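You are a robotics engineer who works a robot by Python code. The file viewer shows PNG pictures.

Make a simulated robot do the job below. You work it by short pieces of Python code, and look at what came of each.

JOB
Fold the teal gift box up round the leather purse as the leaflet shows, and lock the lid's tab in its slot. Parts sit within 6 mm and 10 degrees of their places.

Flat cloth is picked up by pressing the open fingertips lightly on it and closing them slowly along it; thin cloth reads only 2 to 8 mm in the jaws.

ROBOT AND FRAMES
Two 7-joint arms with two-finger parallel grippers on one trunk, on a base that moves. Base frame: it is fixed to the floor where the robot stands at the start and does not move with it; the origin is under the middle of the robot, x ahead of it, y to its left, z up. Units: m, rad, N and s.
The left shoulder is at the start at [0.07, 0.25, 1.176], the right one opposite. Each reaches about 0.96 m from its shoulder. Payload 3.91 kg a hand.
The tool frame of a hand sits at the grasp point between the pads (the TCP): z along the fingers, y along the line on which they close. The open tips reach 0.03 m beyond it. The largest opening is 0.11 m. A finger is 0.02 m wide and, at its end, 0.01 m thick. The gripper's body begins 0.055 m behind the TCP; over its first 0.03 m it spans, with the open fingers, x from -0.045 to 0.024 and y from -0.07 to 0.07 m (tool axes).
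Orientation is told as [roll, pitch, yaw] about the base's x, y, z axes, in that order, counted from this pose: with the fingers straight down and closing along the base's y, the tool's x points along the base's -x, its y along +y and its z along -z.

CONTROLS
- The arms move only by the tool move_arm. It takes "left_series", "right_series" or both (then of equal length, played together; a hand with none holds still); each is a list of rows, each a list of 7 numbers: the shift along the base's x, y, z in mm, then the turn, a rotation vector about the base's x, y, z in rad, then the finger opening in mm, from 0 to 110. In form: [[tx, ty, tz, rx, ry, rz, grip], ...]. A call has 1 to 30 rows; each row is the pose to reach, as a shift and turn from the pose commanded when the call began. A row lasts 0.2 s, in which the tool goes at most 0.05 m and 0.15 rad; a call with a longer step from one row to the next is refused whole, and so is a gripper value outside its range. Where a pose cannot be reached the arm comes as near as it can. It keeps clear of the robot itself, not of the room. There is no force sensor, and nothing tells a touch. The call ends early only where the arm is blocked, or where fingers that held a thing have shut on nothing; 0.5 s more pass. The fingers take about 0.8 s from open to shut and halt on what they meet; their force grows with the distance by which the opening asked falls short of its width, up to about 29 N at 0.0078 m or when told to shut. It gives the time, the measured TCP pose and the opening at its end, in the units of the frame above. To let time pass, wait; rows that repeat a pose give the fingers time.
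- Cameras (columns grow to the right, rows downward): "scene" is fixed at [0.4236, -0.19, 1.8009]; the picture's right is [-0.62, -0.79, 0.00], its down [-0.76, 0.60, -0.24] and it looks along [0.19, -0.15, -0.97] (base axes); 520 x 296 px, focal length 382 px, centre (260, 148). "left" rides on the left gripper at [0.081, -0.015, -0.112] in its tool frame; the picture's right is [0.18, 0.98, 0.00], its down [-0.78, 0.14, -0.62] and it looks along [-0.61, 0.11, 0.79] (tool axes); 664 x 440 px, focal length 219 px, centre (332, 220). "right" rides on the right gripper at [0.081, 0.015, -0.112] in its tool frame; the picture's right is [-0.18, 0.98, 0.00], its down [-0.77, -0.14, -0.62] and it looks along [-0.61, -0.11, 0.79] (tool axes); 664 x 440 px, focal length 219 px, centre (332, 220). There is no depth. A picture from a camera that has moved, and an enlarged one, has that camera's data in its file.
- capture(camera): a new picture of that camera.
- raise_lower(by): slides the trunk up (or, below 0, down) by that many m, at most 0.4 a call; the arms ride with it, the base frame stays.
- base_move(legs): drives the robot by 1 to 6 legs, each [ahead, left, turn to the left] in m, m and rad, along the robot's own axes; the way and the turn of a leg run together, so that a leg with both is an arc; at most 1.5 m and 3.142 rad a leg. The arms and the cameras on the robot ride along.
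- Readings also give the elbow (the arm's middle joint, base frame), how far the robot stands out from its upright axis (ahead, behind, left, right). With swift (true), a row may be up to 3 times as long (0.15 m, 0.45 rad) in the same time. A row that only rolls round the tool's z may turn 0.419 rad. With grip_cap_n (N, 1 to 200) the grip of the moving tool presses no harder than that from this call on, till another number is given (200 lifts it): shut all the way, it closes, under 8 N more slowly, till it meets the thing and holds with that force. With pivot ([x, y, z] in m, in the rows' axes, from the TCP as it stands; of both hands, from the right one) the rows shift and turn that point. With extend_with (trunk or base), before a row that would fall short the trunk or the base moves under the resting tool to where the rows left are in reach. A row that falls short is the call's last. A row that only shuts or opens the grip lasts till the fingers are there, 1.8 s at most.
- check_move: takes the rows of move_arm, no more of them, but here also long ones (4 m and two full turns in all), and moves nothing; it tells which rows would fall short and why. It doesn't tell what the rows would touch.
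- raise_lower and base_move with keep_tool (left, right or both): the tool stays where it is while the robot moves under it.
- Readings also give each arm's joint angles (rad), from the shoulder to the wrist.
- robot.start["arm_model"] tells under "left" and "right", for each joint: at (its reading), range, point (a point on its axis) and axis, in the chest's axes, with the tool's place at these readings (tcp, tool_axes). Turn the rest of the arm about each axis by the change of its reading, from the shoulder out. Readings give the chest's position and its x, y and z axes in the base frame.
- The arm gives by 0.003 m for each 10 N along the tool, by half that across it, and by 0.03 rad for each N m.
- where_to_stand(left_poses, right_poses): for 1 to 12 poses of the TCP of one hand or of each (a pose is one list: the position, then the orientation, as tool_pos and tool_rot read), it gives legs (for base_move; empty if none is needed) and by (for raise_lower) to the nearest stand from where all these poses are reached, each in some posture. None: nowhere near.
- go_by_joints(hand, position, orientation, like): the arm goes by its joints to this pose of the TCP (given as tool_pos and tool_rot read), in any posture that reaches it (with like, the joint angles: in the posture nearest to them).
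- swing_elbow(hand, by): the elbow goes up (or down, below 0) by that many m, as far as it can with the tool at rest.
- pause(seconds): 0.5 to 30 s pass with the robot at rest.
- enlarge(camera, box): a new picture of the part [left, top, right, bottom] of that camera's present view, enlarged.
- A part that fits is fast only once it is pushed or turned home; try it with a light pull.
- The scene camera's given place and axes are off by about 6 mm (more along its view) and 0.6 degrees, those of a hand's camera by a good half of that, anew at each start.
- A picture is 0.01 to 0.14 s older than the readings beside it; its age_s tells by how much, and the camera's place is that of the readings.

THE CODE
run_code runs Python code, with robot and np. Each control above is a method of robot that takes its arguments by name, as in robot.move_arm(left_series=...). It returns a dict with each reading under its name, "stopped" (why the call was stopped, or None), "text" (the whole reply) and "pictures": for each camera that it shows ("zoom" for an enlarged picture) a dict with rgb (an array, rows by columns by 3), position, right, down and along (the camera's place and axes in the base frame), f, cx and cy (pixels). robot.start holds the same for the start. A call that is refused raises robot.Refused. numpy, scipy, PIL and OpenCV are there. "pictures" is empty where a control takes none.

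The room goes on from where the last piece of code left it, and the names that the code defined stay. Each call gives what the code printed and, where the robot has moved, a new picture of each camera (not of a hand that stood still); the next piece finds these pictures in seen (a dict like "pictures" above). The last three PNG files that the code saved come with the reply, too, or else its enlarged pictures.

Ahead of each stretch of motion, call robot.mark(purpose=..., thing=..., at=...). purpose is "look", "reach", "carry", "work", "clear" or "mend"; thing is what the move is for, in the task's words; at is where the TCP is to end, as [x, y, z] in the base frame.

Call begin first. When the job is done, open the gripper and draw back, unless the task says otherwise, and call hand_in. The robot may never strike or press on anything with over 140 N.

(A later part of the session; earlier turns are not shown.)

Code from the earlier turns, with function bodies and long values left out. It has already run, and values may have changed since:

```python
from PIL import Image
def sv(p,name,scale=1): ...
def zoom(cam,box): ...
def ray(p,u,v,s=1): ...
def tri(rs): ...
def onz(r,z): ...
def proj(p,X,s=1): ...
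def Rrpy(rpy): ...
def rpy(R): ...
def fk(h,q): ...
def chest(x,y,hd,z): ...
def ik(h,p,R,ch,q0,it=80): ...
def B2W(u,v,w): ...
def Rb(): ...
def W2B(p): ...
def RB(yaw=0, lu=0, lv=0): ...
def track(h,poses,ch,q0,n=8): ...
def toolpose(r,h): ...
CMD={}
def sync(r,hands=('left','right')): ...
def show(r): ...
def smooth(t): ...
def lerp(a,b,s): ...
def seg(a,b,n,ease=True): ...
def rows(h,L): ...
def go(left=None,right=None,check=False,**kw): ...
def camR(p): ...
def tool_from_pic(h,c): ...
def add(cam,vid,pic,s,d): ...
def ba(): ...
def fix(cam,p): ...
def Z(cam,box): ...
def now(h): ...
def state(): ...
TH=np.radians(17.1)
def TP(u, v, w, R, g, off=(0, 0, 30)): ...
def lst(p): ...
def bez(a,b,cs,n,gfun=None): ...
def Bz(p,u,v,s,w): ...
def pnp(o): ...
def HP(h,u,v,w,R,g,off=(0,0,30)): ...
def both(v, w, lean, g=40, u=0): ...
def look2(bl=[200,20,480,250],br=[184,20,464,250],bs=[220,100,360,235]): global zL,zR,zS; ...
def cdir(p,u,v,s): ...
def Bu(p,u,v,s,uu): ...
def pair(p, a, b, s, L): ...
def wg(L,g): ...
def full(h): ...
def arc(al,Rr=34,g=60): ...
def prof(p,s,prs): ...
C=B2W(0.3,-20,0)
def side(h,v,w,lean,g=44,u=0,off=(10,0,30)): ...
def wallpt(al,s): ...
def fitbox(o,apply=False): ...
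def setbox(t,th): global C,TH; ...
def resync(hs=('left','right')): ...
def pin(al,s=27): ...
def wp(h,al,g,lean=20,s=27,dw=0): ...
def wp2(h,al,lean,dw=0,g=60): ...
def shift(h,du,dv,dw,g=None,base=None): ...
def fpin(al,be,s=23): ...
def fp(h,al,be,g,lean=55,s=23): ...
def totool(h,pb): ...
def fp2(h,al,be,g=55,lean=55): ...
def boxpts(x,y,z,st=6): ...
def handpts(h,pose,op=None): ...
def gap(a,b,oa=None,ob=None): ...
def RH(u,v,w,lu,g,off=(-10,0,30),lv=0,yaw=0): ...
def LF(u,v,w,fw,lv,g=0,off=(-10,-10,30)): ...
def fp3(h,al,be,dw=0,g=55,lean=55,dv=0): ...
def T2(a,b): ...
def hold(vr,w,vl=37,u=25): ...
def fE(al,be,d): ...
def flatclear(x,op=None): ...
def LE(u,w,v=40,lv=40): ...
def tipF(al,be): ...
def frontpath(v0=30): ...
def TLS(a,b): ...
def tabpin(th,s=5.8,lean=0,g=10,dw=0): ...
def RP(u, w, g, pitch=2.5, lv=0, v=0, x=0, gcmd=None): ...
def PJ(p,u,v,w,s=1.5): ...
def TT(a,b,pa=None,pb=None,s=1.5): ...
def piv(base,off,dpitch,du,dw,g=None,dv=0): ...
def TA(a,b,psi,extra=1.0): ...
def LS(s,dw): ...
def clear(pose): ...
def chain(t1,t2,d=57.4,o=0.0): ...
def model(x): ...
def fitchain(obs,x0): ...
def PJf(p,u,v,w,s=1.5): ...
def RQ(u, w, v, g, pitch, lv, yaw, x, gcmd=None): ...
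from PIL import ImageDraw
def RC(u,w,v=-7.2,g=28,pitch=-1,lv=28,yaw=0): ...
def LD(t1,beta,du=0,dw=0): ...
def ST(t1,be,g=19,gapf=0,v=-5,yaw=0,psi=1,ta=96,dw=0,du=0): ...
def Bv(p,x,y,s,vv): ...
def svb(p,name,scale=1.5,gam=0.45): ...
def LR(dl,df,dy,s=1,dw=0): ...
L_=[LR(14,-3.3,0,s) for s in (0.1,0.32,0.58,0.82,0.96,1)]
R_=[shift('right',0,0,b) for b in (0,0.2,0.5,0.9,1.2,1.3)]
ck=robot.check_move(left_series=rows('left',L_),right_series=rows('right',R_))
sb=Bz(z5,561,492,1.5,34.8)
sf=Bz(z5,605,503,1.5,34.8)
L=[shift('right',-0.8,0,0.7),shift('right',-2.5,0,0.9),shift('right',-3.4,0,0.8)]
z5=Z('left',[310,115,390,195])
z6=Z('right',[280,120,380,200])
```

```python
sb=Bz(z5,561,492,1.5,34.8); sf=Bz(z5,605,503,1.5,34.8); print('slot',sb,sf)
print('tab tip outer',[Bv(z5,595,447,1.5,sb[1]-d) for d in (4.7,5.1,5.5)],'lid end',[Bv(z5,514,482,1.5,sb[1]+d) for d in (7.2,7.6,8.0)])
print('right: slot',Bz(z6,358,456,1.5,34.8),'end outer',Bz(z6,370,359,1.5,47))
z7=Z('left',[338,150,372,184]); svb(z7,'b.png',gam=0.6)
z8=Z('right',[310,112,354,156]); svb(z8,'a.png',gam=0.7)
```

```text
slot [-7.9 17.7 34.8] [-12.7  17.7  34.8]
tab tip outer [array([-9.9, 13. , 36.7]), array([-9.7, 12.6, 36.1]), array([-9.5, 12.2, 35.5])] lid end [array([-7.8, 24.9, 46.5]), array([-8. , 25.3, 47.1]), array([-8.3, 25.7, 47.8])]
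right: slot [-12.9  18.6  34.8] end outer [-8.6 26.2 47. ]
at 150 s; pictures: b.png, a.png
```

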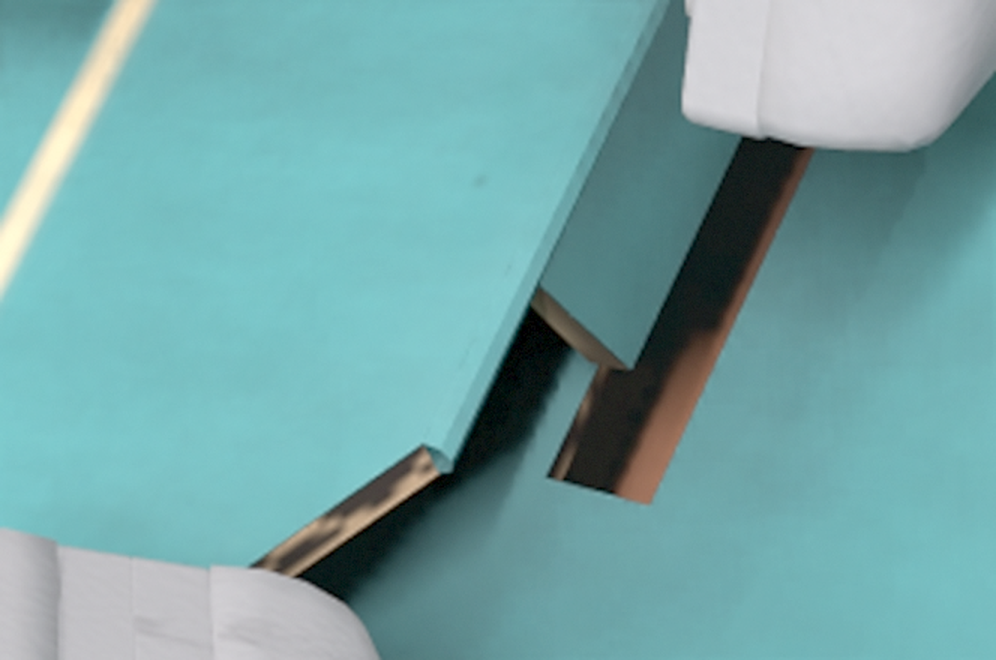

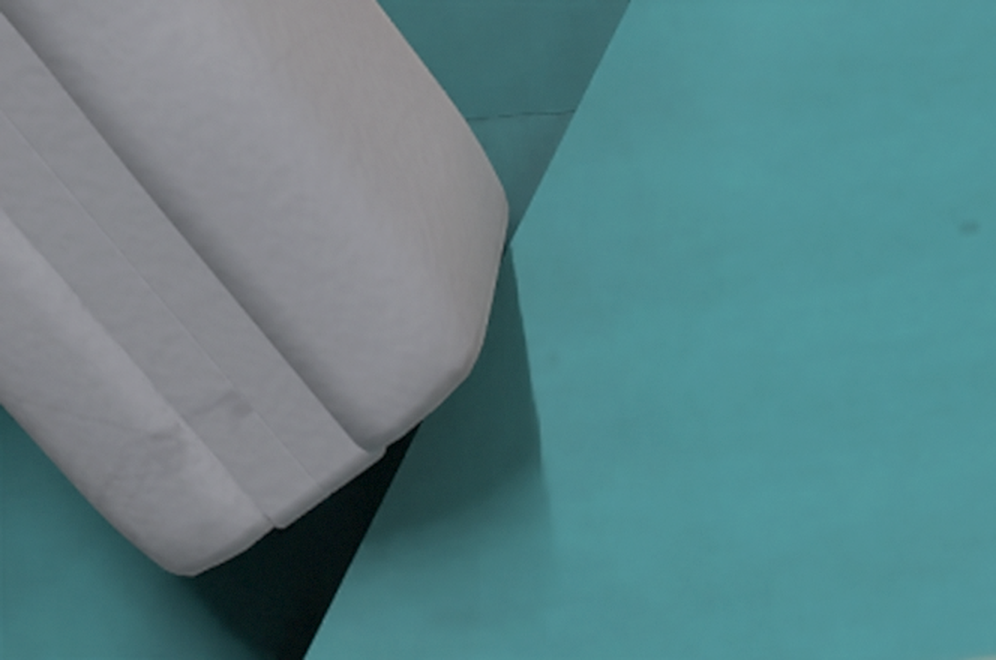

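```python
L=[shift('right',a,0,b) for a,b in ((-0.9,-0.5),(-1.7,-1.3),(-2.1,-2.3),(-2.2,-3.3))]
robot.mark(purpose='work',thing="the lid's tab, into its slot",at=[float(x) for x in L[-1][0]])
r=go(right=L); state()
z5=Z('left',[310,115,390,195]); svb(z5,'b.png',gam=0.6)
z6=Z('right',[280,120,380,200]); svb(z6,'a.png',gam=0.7)
z7=Z('left',[338,150,372,184]); svb(z7,'c.png',gam=0.6)
```

```text
t 151.7 stopped None
left tipB [ 1.  40.9 46. ] errB [-2.3  1.   7. ] rerr [-0.01   0.004 -0.003] open 0.0001 q [0.419, 0.419, -1.044, 2.292, -2.82, 1.004, -0.108]
right tipB [-3.1  2.2 43.9] errB [-0.4  1.7  2.6] rerr [-0.    -0.003  0.006] open 0.0271 q [0.932, 0.976, -1.117, 2.288, -1.742, 1.257, -0.367]
left settled tipB [ 0.7 41.6 44.4] errB [-2.6  1.7  5.5] rerrB [-0.01   0.006 -0.001]
right settled tipB [-2.6  2.1 45.3] errB [0.1 1.7 4. ] rerrB [-0.002 -0.001  0.005]
at 152 s; pictures: scene, right, b.png, a.png, c.png
```

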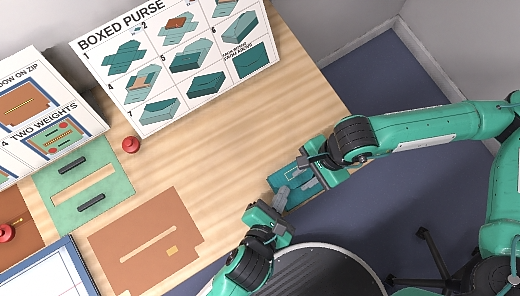

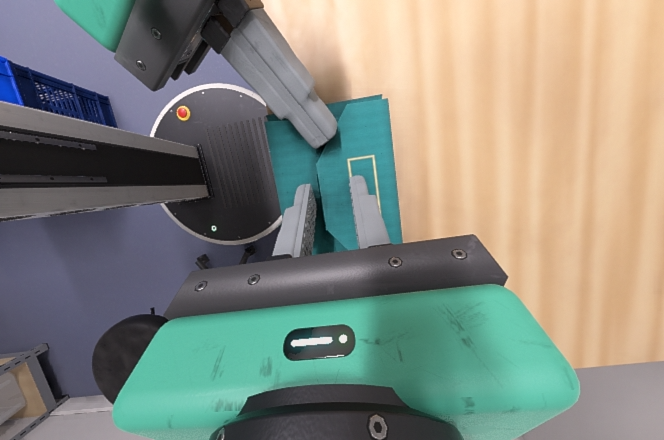

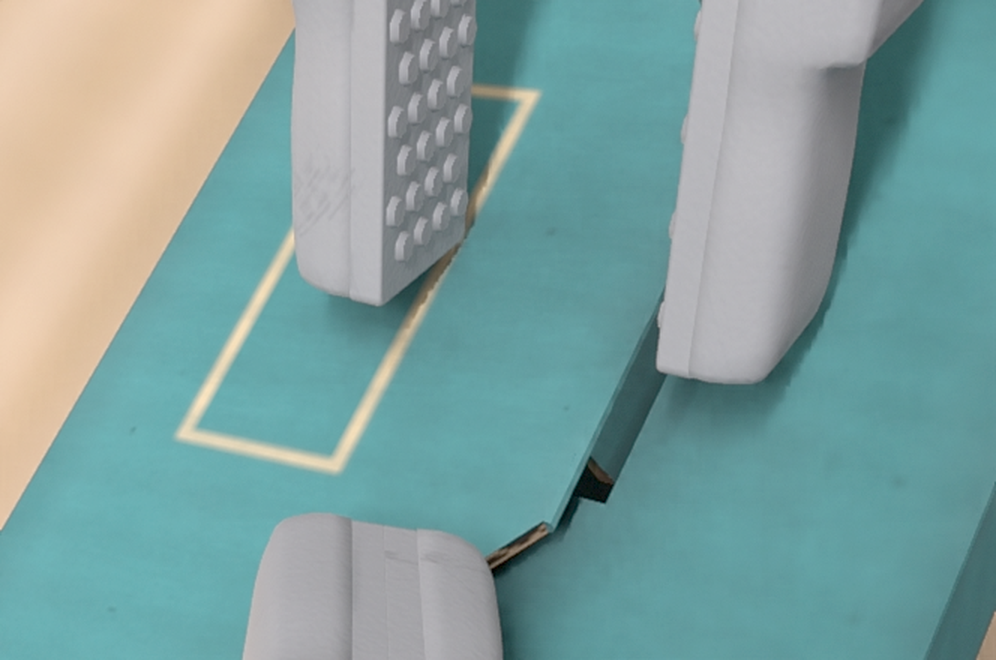

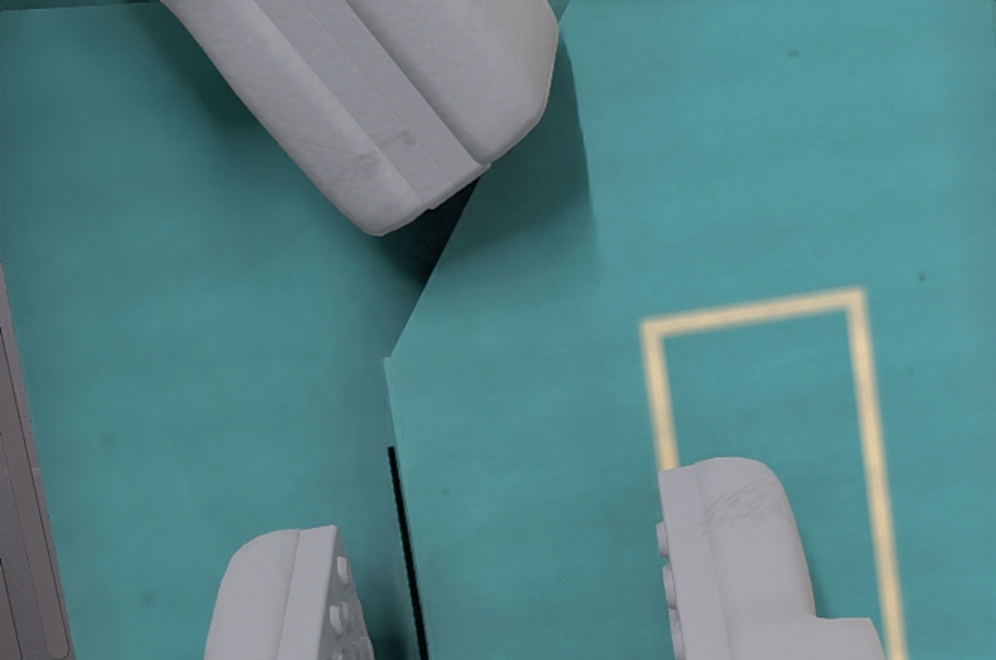

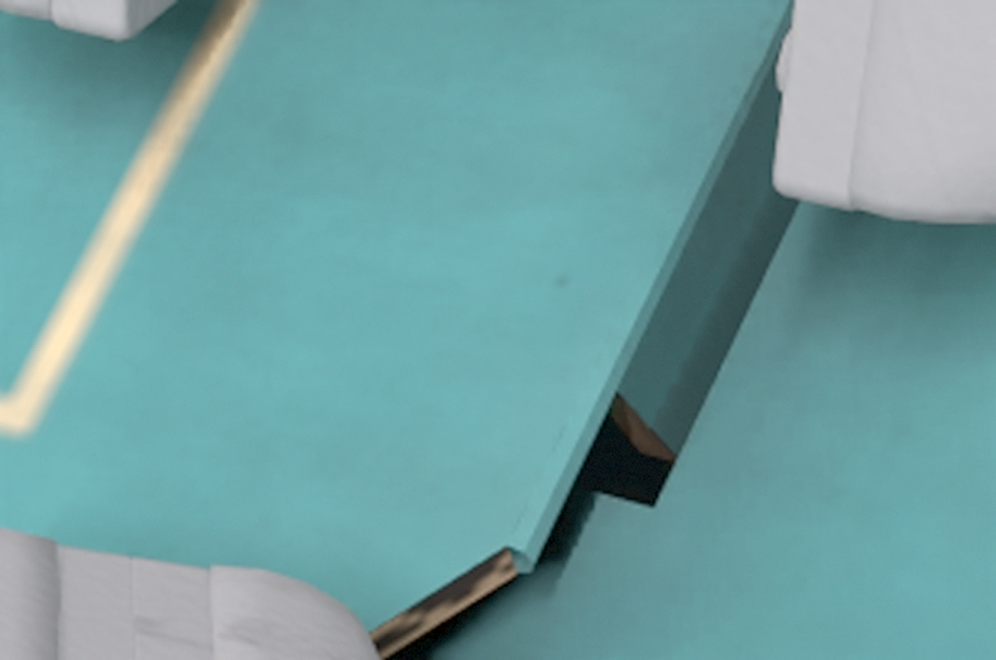

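```python
b6=[CMD['right'][0].copy(),CMD['right'][1].copy(),CMD['right'][2]]
L=[piv(b6,(-10,13.5,30),dp,a,b) for dp,a,b in ((0.5,-0.1,-1.3),(1.3,-0.3,-3),(2,-0.4,-4.7),(2.4,-0.4,-6.2),(2.5,-0.4,-7.0),(2.5,-0.4,-7.0))]
robot.mark(purpose='work',thing="the lid's tab, pressed home in its slot",at=[float(x) for x in L[-1][0]])
r=go(right=L); state()
z5=Z('left',[310,115,390,195]); svb(z5,'b.png',gam=0.6)
z6=Z('right',[220,80,460,260]); svb(z6,'a.png',gam=0.7)
z7=Z('left',[338,150,372,184]); svb(z7,'c.png',gam=0.6)
```

```text
t 153.0 stopped None
left tipB [ 1.  40.9 45.8] errB [-2.4  0.9  6.7] rerr [-0.01   0.003 -0.   ] open 0.0001 q [0.419, 0.419, -1.044, 2.288, -2.822, 1.002, -0.11]
right tipB [-2.2  0.6 42. ] errB [0.4 0.1 7. ] rerr [ 0.001 -0.011  0.005] open 0.0271 q [0.93, 0.967, -1.119, 2.262, -1.705, 1.265, -0.38]
left settled tipB [ 0.6 41.6 44.2] errB [-2.8  1.6  5.2] rerrB [-0.009  0.005 -0.001]
right settled tipB [-3.   3.6 42.2] errB [-0.2  3.   7.3] rerrB [ 0.    -0.008  0.007]
at 153 s; pictures: scene, b.png, a.png, c.png
```

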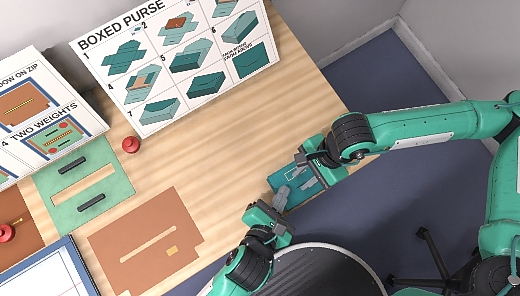

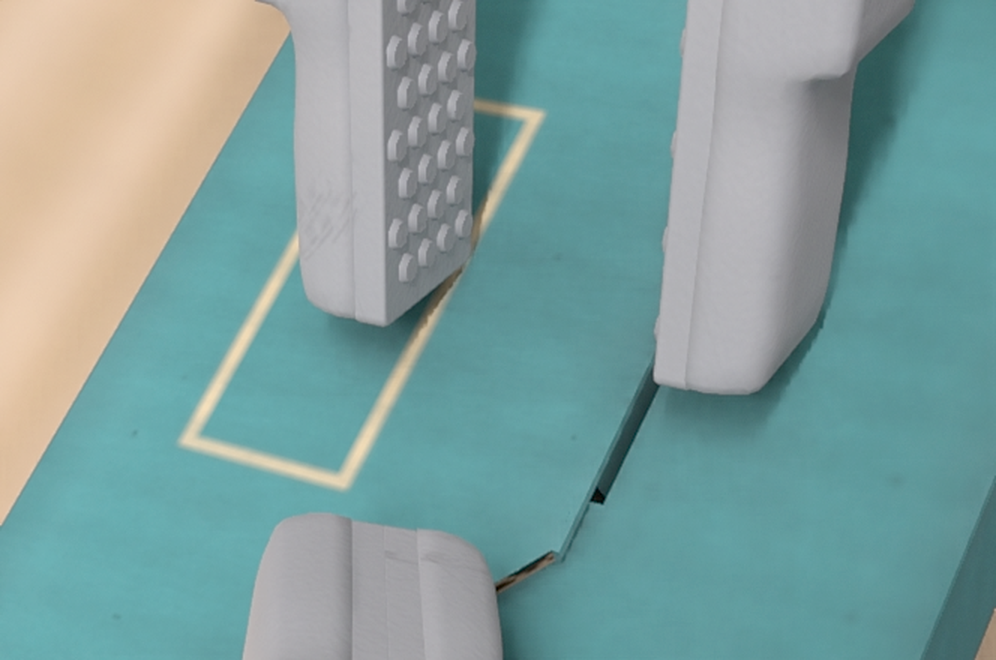

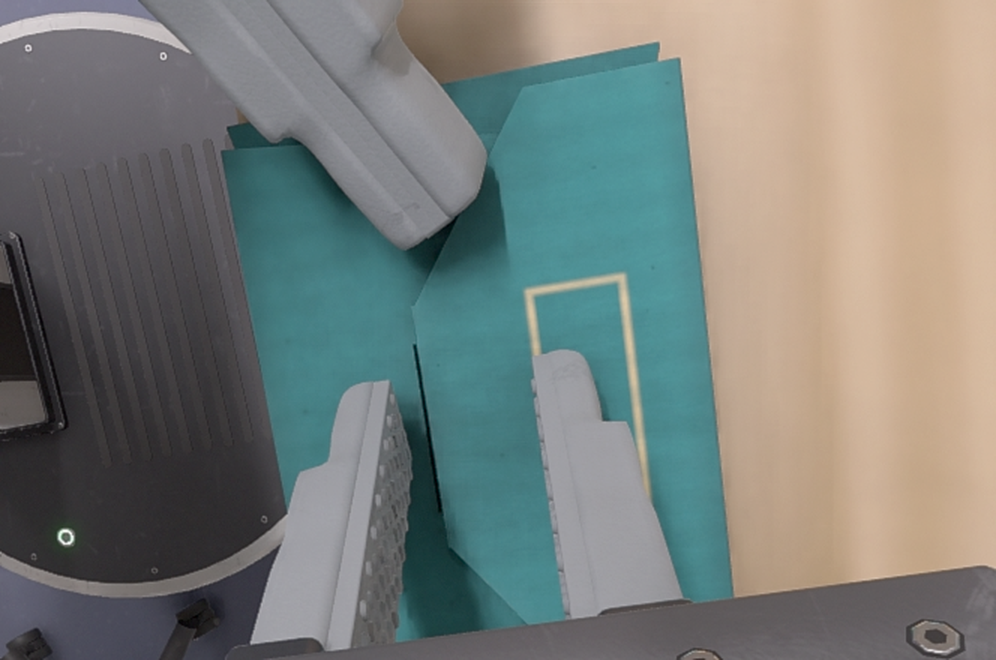

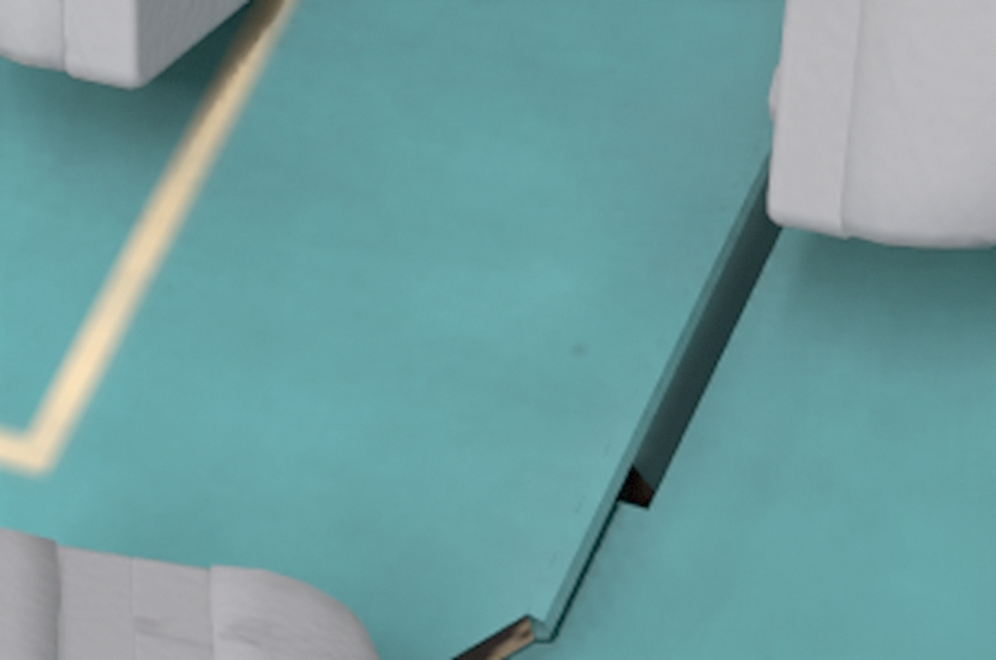

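```python
L=[shift('right',0,0,b) for b in (1.5,4,6.3,7.3)]
robot.mark(purpose='clear',thing="the lid",at=[float(x) for x in L[-1][0]])
r=go(right=L); state()
z5=Z('left',[310,115,390,195]); svb(z5,'b.png',gam=0.6)
z6=Z('right',[220,80,460,260]); svb(z6,'a.png',gam=0.7)
z7=Z('left',[338,150,372,184]); svb(z7,'c.png',gam=0.6)
```

```text
t 154.1 stopped None
left tipB [ 1.3 40.8 45.7] errB [-2.   0.9  6.7] rerr [-0.008  0.004 -0.004] open 0.0001 q [0.419, 0.419, -1.044, 2.29, -2.822, 1.004, -0.108]
right tipB [-1.2  2.1 44.4] errB [1.6 1.6 2.2] rerr [-0.    -0.006  0.005] open 0.0269 q [0.939, 0.967, -1.114, 2.264, -1.693, 1.278, -0.374]
left settled tipB [ 1.1 41.5 44.1] errB [-2.2  1.5  5.2] rerrB [-0.009  0.005 -0.001]
right settled tipB [-2.5  1.  46.4] errB [0.4 0.5 4.2] rerrB [-0.001 -0.005  0.006]
at 154 s; pictures: scene, right, b.png, a.png, c.png
```

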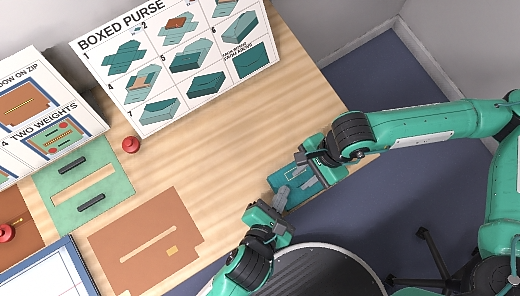

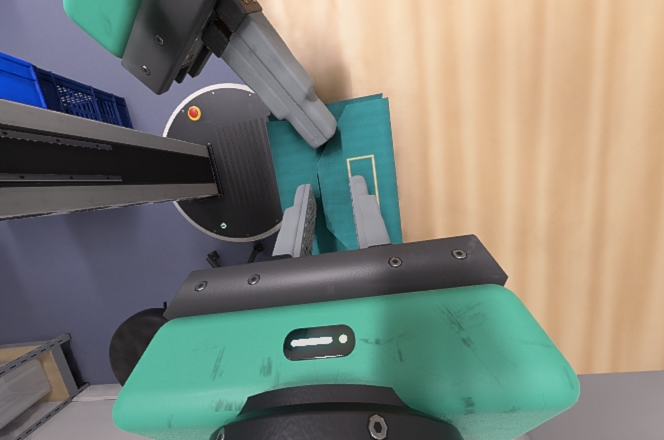

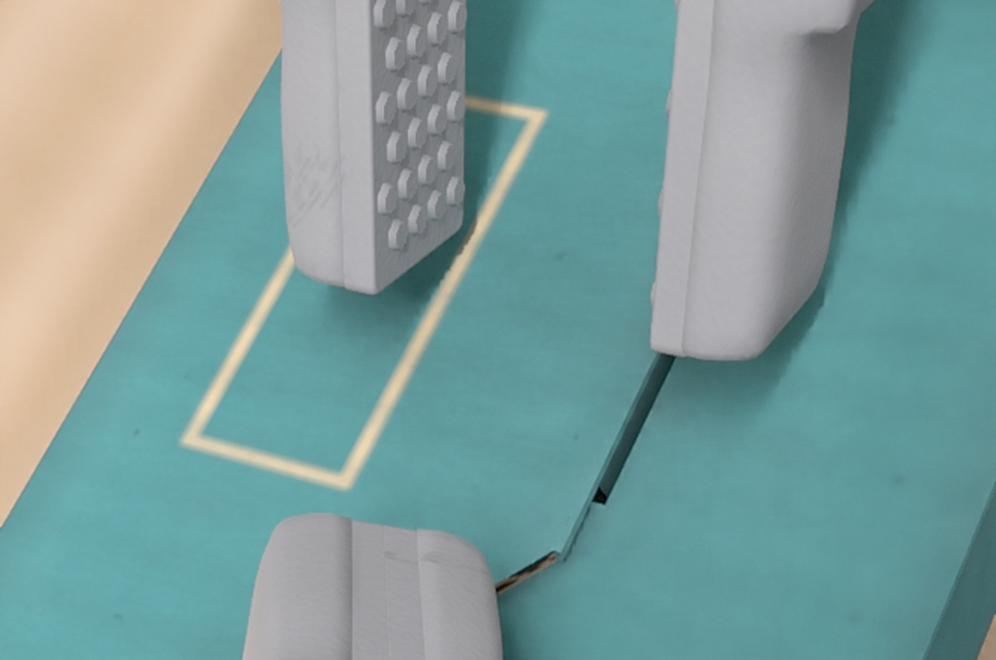

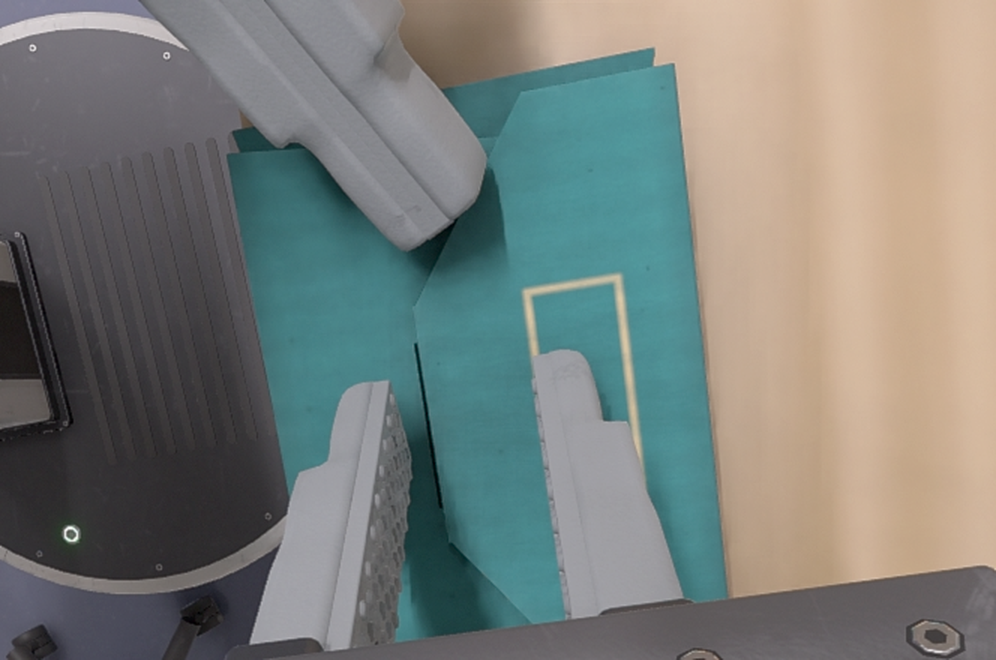

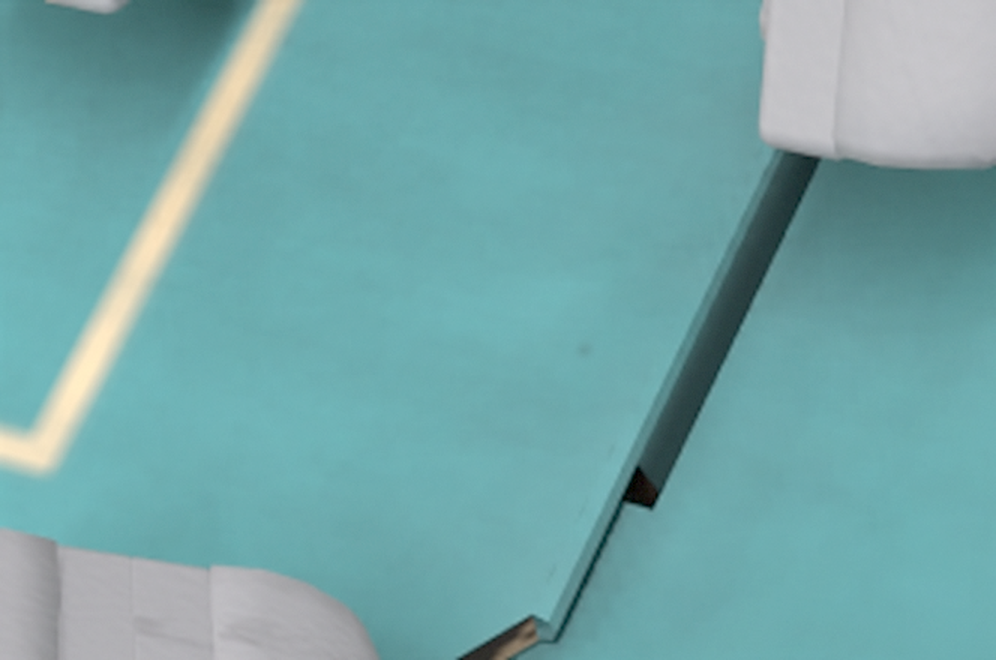

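```python
L=[shift('left',a,b,c) for a,b,c in ((0,0,1.5),(0.2,0.2,4.5),(0.6,1.5,8.5),(1.5,5,12.5),(2.5,10,15),(3,13,15.5))]
ck=robot.check_move(left_series=rows('left',L)); print(ck['text'])
if 'short' not in ck['text']:
    robot.mark(purpose='clear',thing="the gift box",at=[float(x) for x in L[-1][0]])
    r=go(left=L); state()
    z4=Z('left',[250,60,460,250]); svb(z4,'b.png',gam=0.7)
    zt=Z('right',[220,80,460,260]); svb(zt,'a.png',gam=0.7)
    zS=Z('scene',[255,135,345,225]); svb(zS,'c.png',gam=0.7)
```

```text
every row is in reach
t 155.8 stopped None
left tipB [ 3.8 53.2 60.1] errB [-2.6  0.2  5.6] rerr [-0.008  0.004 -0.002] open 0.0001 q [0.44, 0.447, -1.018, 2.327, -2.777, 1.026, -0.106]
right tipB [-1.5  2.  44.2] errB [1.4 1.6 2. ] rerr [-0.002 -0.004  0.005] open 0.0269 q [0.939, 0.967, -1.114, 2.264, -1.693, 1.278, -0.374]
left settled tipB [ 1.8 53.9 58.4] errB [-4.5  1.   3.9] rerrB [-0.009  0.006 -0.001]
right settled tipB [-2.6  0.9 46.1] errB [0.2 0.4 3.9] rerrB [-0.001 -0.004  0.006]
at 156 s; pictures: scene, left, b.png, a.png, c.png
```

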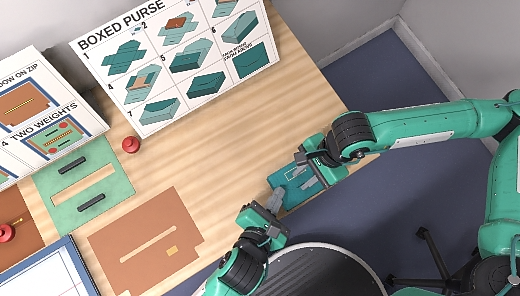

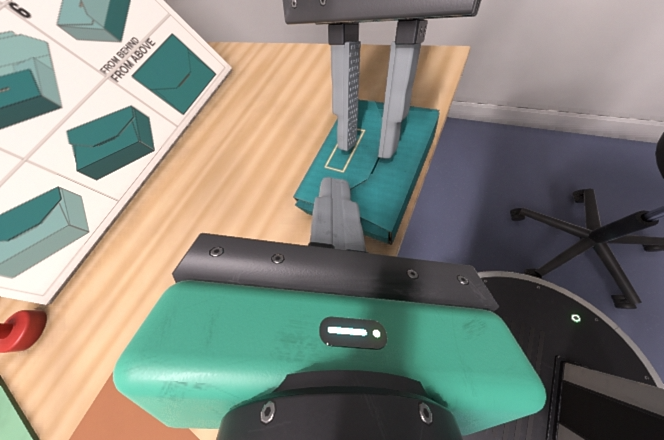

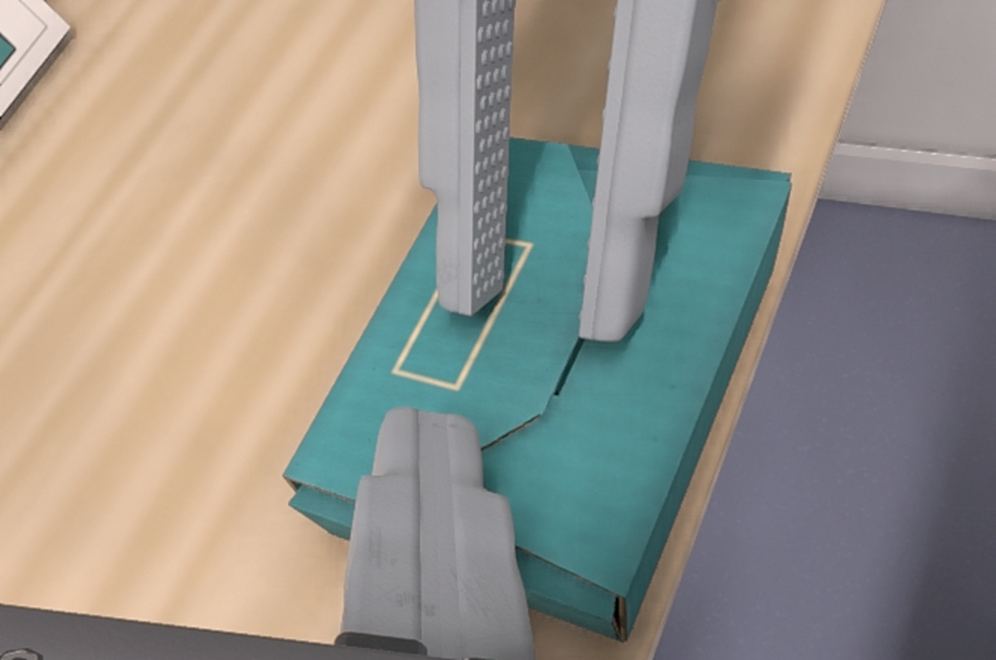

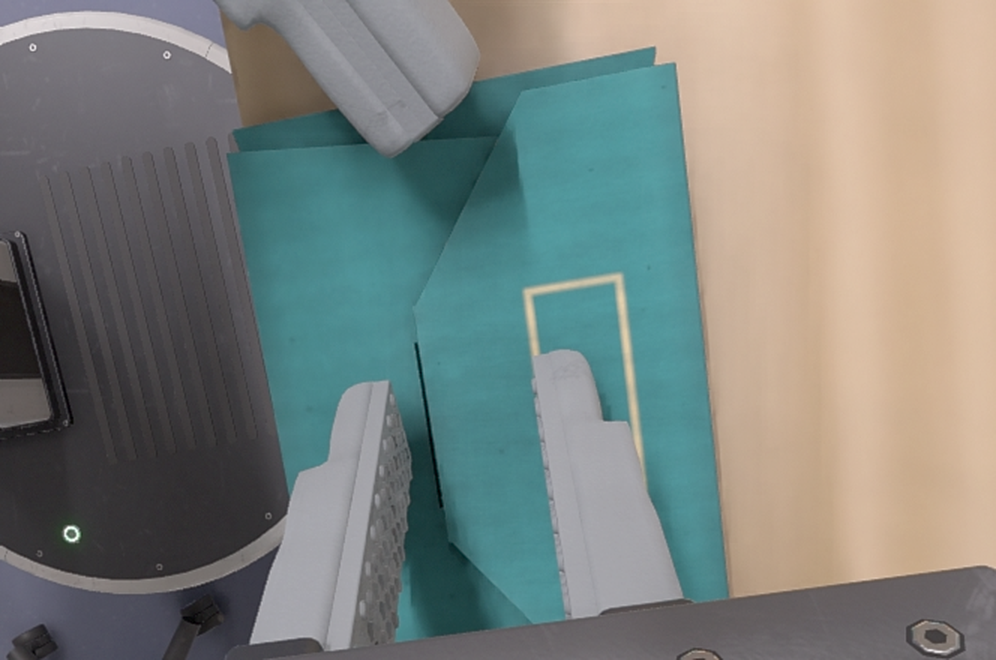

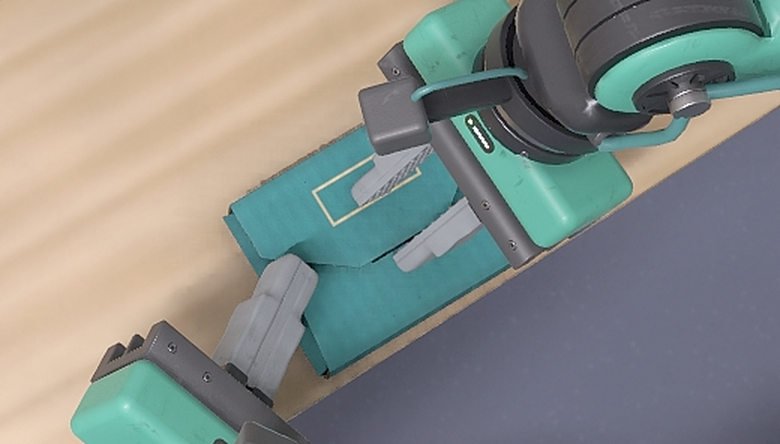

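```python
P={}
for nm,px,w in (('sideL back',(655,46),32.5),('sideL front',(232,130),32.5),('lid crL',(675,63),37.2),('lid shL',(523,91),37),('flap cornerL',(227,154),34.5),('enL',(414,306),36.5),('enR',(448,540),36.5)):
    P[nm]=Bz(zt,*px,1.5,w); print(nm,P[nm])
print('left cam')
for nm,px,w in (('sideL back',(288,504),32.2),('sideL front',(611,637),32.2),('lid crL',(283,475),37.2),('flap cornerL',(627,597),34.5),('flap cornerR',(790,184),34.5),('sideR front',(791,173),32.7),('base frontL',(627,641),0.5),('enL',(541,414),36.5)):
    print(nm,Bz(z4,*px,1.5,w))
print(TT((288,504),(655,46),z4,zt),TT((611,637),(232,130),z4,zt),TT((283,475),(675,63),z4,zt),TT((627,597),(227,154),z4,zt))
z7=Z('left',[370,215,410,255]); svb(z7,'a.png',gam=0.6)
z8=Z('left',[415,95,455,135]); svb(z8,'b.png',gam=0.6)
z9=Z('left',[0,30,240,290]); svb(z9,'c.png',gam=0.9)
```

```text
sideL back [45.2 67.  32.5]
sideL front [-45.5  68.1  32.5]
lid crL [47.8 61.5 37.2]
lid shL [17.6 62.3 37. ]
flap cornerL [-46.9  62.9  34.5]
enL [-11.8  24.4  36.5]
enR [-13.  -27.4  36.5]
left cam
sideL back [43.3 67.5 32.2]
sideL front [-47.2  72.4  32.2]
lid crL [45.7 61.9 37.2]
flap cornerL [-47.6  63.   34.5]
flap cornerR [-48.7 -62.6  34.5]
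sideR front [-47.8 -68.5  32.7]
base frontL [-48.   62.8   0.5]
enL [-12.3  24.8  36.5]
(array([45. , 67.2, 30.5]), array([0.6, 0.6])) (array([-47. ,  70.4,  26.6]), array([0.5, 0.5])) (array([47.6, 61.6, 35.5]), array([0.7, 0.7])) (array([-47.3,  63. ,  33.9]), array([0.2, 0.2]))
at 156 s; pictures: a.png, b.png, c.png
```

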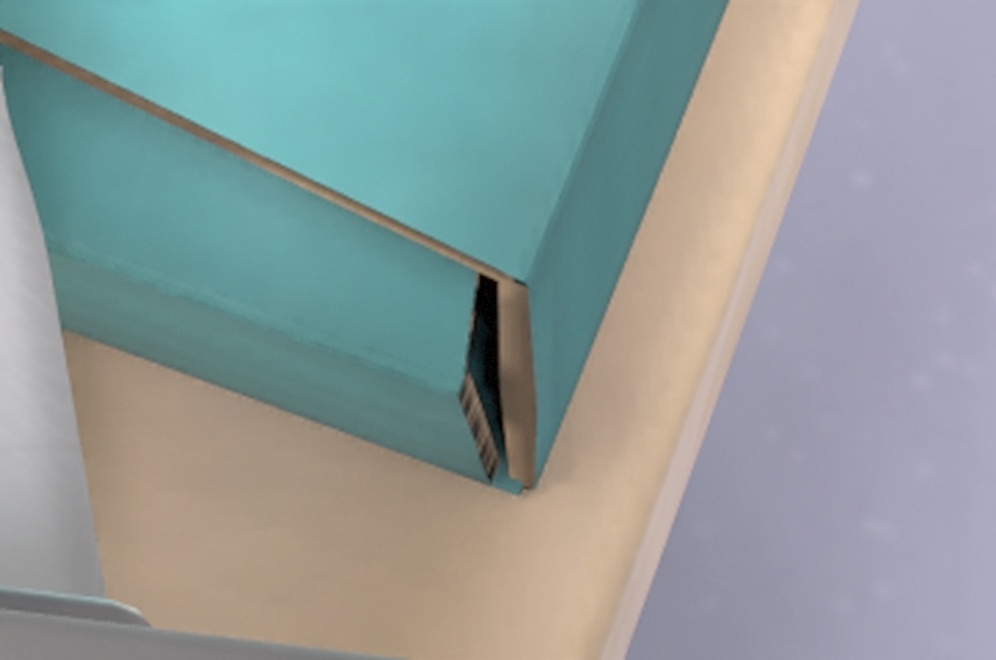

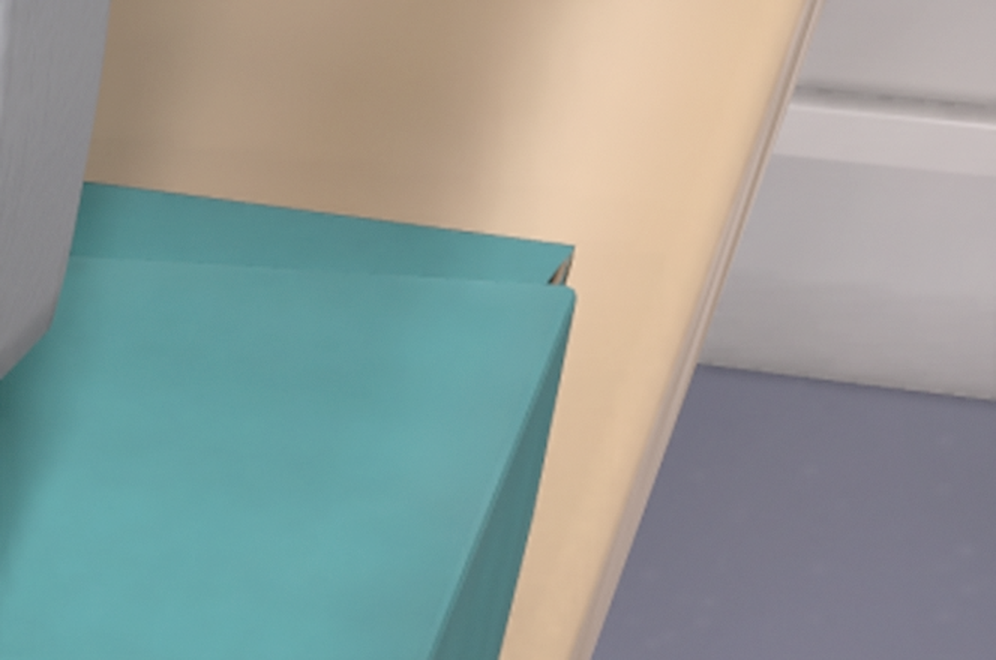

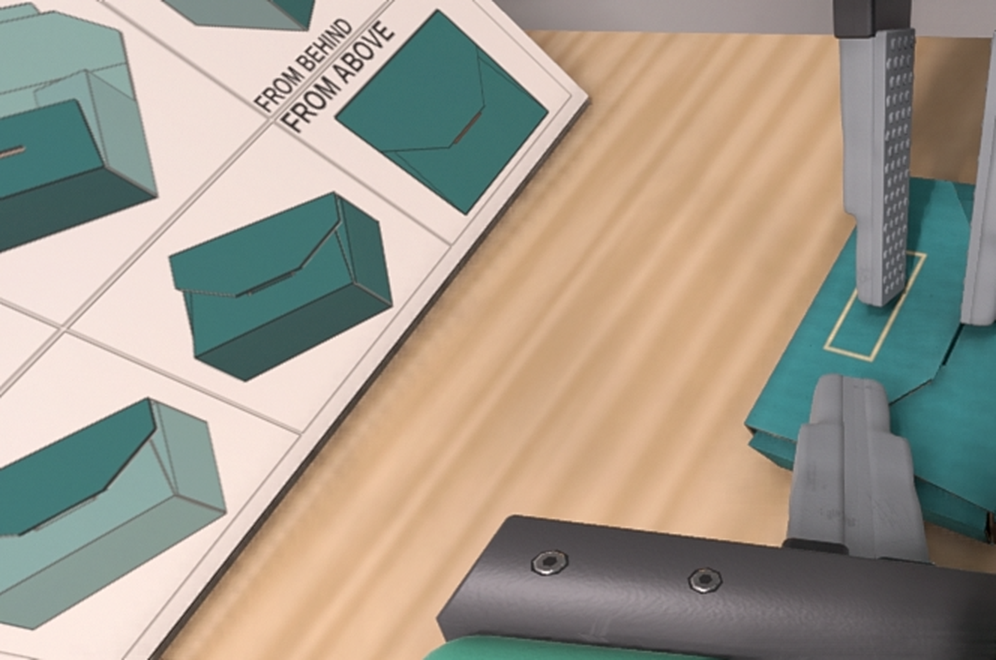

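```python
setbox((0,-0.7),np.radians(-0.7))
ps=fix('scene',robot.start['pictures']['scene'])
im=Image.fromarray(np.asarray(ps['rgb']).astype(np.uint8)).resize((520*4,296*4),Image.LANCZOS); dr=ImageDraw.Draw(im)
pts=[tuple(PJf(ps,u,v,1,4)) for u,v in ((46,64),(46,-64),(-46,-64),(-46,64),(46,64))]; dr.line(pts,fill='red',width=2)
cx,cy=np.mean(pts[:4],axis=0); print(pts,cx,cy)
im.crop((int(cx-450),int(cy-350),int(cx+450),int(cy+350))).save('a.png')
print(C,np.degrees(TH))
def LSQ(u,v,w,fw=15,lv=35,yaw=0): return TP(u+2.5,v-1.2,w-3.5,RB(90+yaw,-fw,lv),0,(10,0,30))
def RSQ(u,v,w,g=27): return TP(u-0.7,v-1.5,w-3,RB(-90,0,-28),g,(10,0,30))
for fw in (15,20,25):
    tl=[LSQ(0,84,58,fw),LSQ(0,80,25,fw),LSQ(0,61,25,fw),LSQ(30,61,25,fw)]
    tr=[RSQ(0,-80,60),RSQ(0,-78,25),RSQ(0,-61,25),RSQ(45,-61,25)]
    print(fw,robot.check_move(left_series=rows('left',tl),right_series=rows('right',tr))['text'], handpts('left',tl[2])[:,2].min().round(0), handpts('right',tr[2])[:,2].min().round(0), gap(tl[2],tr[2],0,27))
```

```text
[(np.float64(1071.3099507313318), np.float64(719.2354256434705)), (np.float64(1242.4943993852053), np.float64(617.0284305817428)), (np.float64(1322.260004048141), np.float64(739.584517910828)), (np.float64(1148.9075955191845), np.float64(845.970804045551)), (np.float64(1071.3099507313318), np.float64(719.2354256434705))] 1196.2429874209656 730.454794545398
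[ 0.4802 -0.3563  0.85  ] -7.171908324517976
15 every row is in reach 8.0 13.0 (89.2, [-4.0, -36.0, 181.0])
20 every row is in reach 7.0 13.0 (90.8, [-4.0, -36.0, 181.0])
25 every row is in reach 7.0 13.0 (94.6, [-4.0, -36.0, 181.0])
at 156 s; pictures: scene, a.png
```

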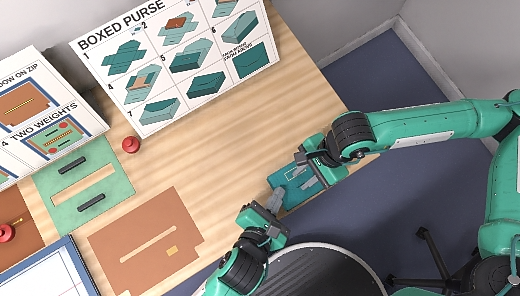

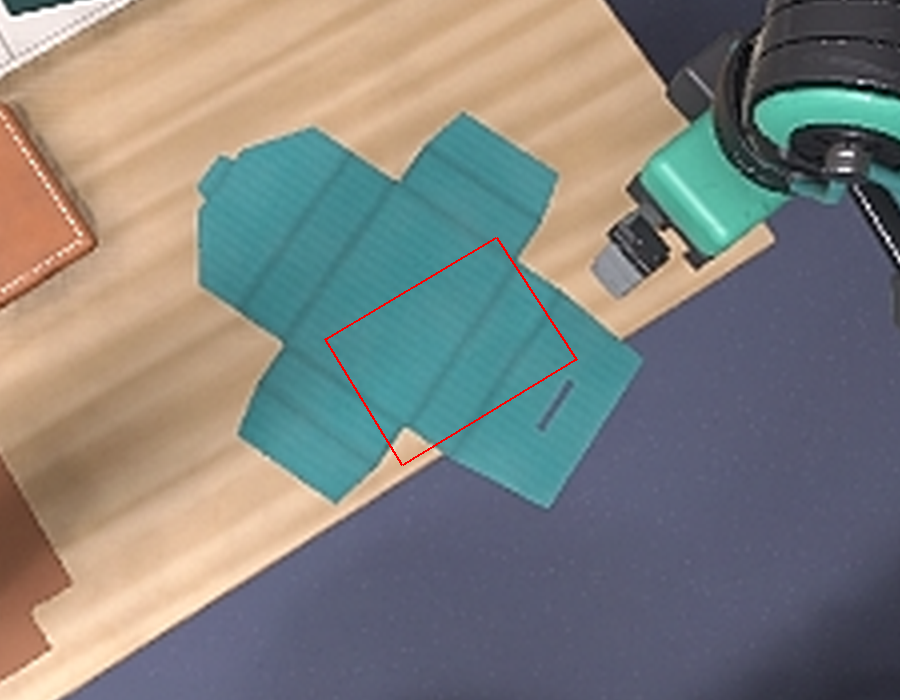

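```python
la=LSQ(0,73,25.5); ra=RSQ(0,-73,25.5,26)
L_=bez(CMD['left'],la,[LSQ(0,78,72)[0],LSQ(0,88,27)[0]],9)
R_=bez(CMD['right'],ra,[RSQ(-2,0,72,26)[0],RSQ(0,-92,72,26)[0],RSQ(0,-86,27,26)[0]],9)
for v in (69.5,66,63.3,61.8,61.5):
    L_.append(LSQ(0,v,25)); R_.append(RSQ(0,-v,25,26))
def boxclear(h,pose,op,fo):
    H=handpts(h,pose,op)+fo; d=np.c_[np.abs(H[:,0])-48,np.abs(H[:,1])-69,H[:,2]-37.5].clip(0,None); return round(float(np.linalg.norm(d,axis=1).min()),1)
print([boxclear('left',x,0,np.array([-2.5,1.2,3.5])) for x in L_]); print([boxclear('right',x,27,np.array([.7,1.5,3])) for x in R_])
ck=robot.check_move(left_series=rows('left',L_),right_series=rows('right',R_)); print(ck['text'])
ok=min(boxclear('left',x,0,np.array([-2.5,1.2,3.5])) for x in L_[:9])>3 and min(boxclear('right',x,27,np.array([.7,1.5,3])) for x in R_[:9])>3
if 'short' not in ck['text'] and ok:
    robot.mark(purpose='work',thing="the box's side walls (press them upright)",at=[float(x) for x in R_[-1][0]])
    r=go(left=L_,right=R_); state()
    z4=Z('left',[220,20,460,240]); svb(z4,'b.png',gam=0.7)
    zt=Z('right',[200,20,460,240]); svb(zt,'a.png',gam=0.7)
    zS=Z('scene',[255,135,345,225]); svb(zS,'c.png',gam=0.7)
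```

```text
[10.9, 11.7, 13.2, 13.5, 10.0, 8.6, 8.1, 6.2, 4.0, 0.5, 0.0, 0.0, 0.0, 0.0]
[8.1, 13.4, 15.5, 12.6, 12.0, 9.3, 10.1, 7.4, 4.0, 0.5, 0.0, 0.0, 0.0, 0.0]
every row is in reach
t 159.5 stopped None
left tipB [ 1.3 69.4 22.5] errB [-2.8  1.1  6.4] rerr [-0.01  -0.     0.001] open 0.0001 q [0.719, 0.429, -1.103, 2.201, -2.337, 1.344, -0.251]
right tipB [  0.4 -69.6  19.7] errB [1.1 2.3 2.4] rerr [-0.002 -0.001  0.002] open 0.0269 q [0.862, 1.169, -1.108, 2.248, -1.641, 1.161, -0.586]
left settled tipB [ 1.4 69.7 22.9] errB [-2.7  1.4  6.8] rerrB [-0.009 -0.     0.005]
right settled tipB [ -0.7 -69.7  20.3] errB [0.1 2.2 3. ] rerrB [-0.005  0.001  0.001]
at 160 s; pictures: scene, right, left, b.png, a.png, c.png
```

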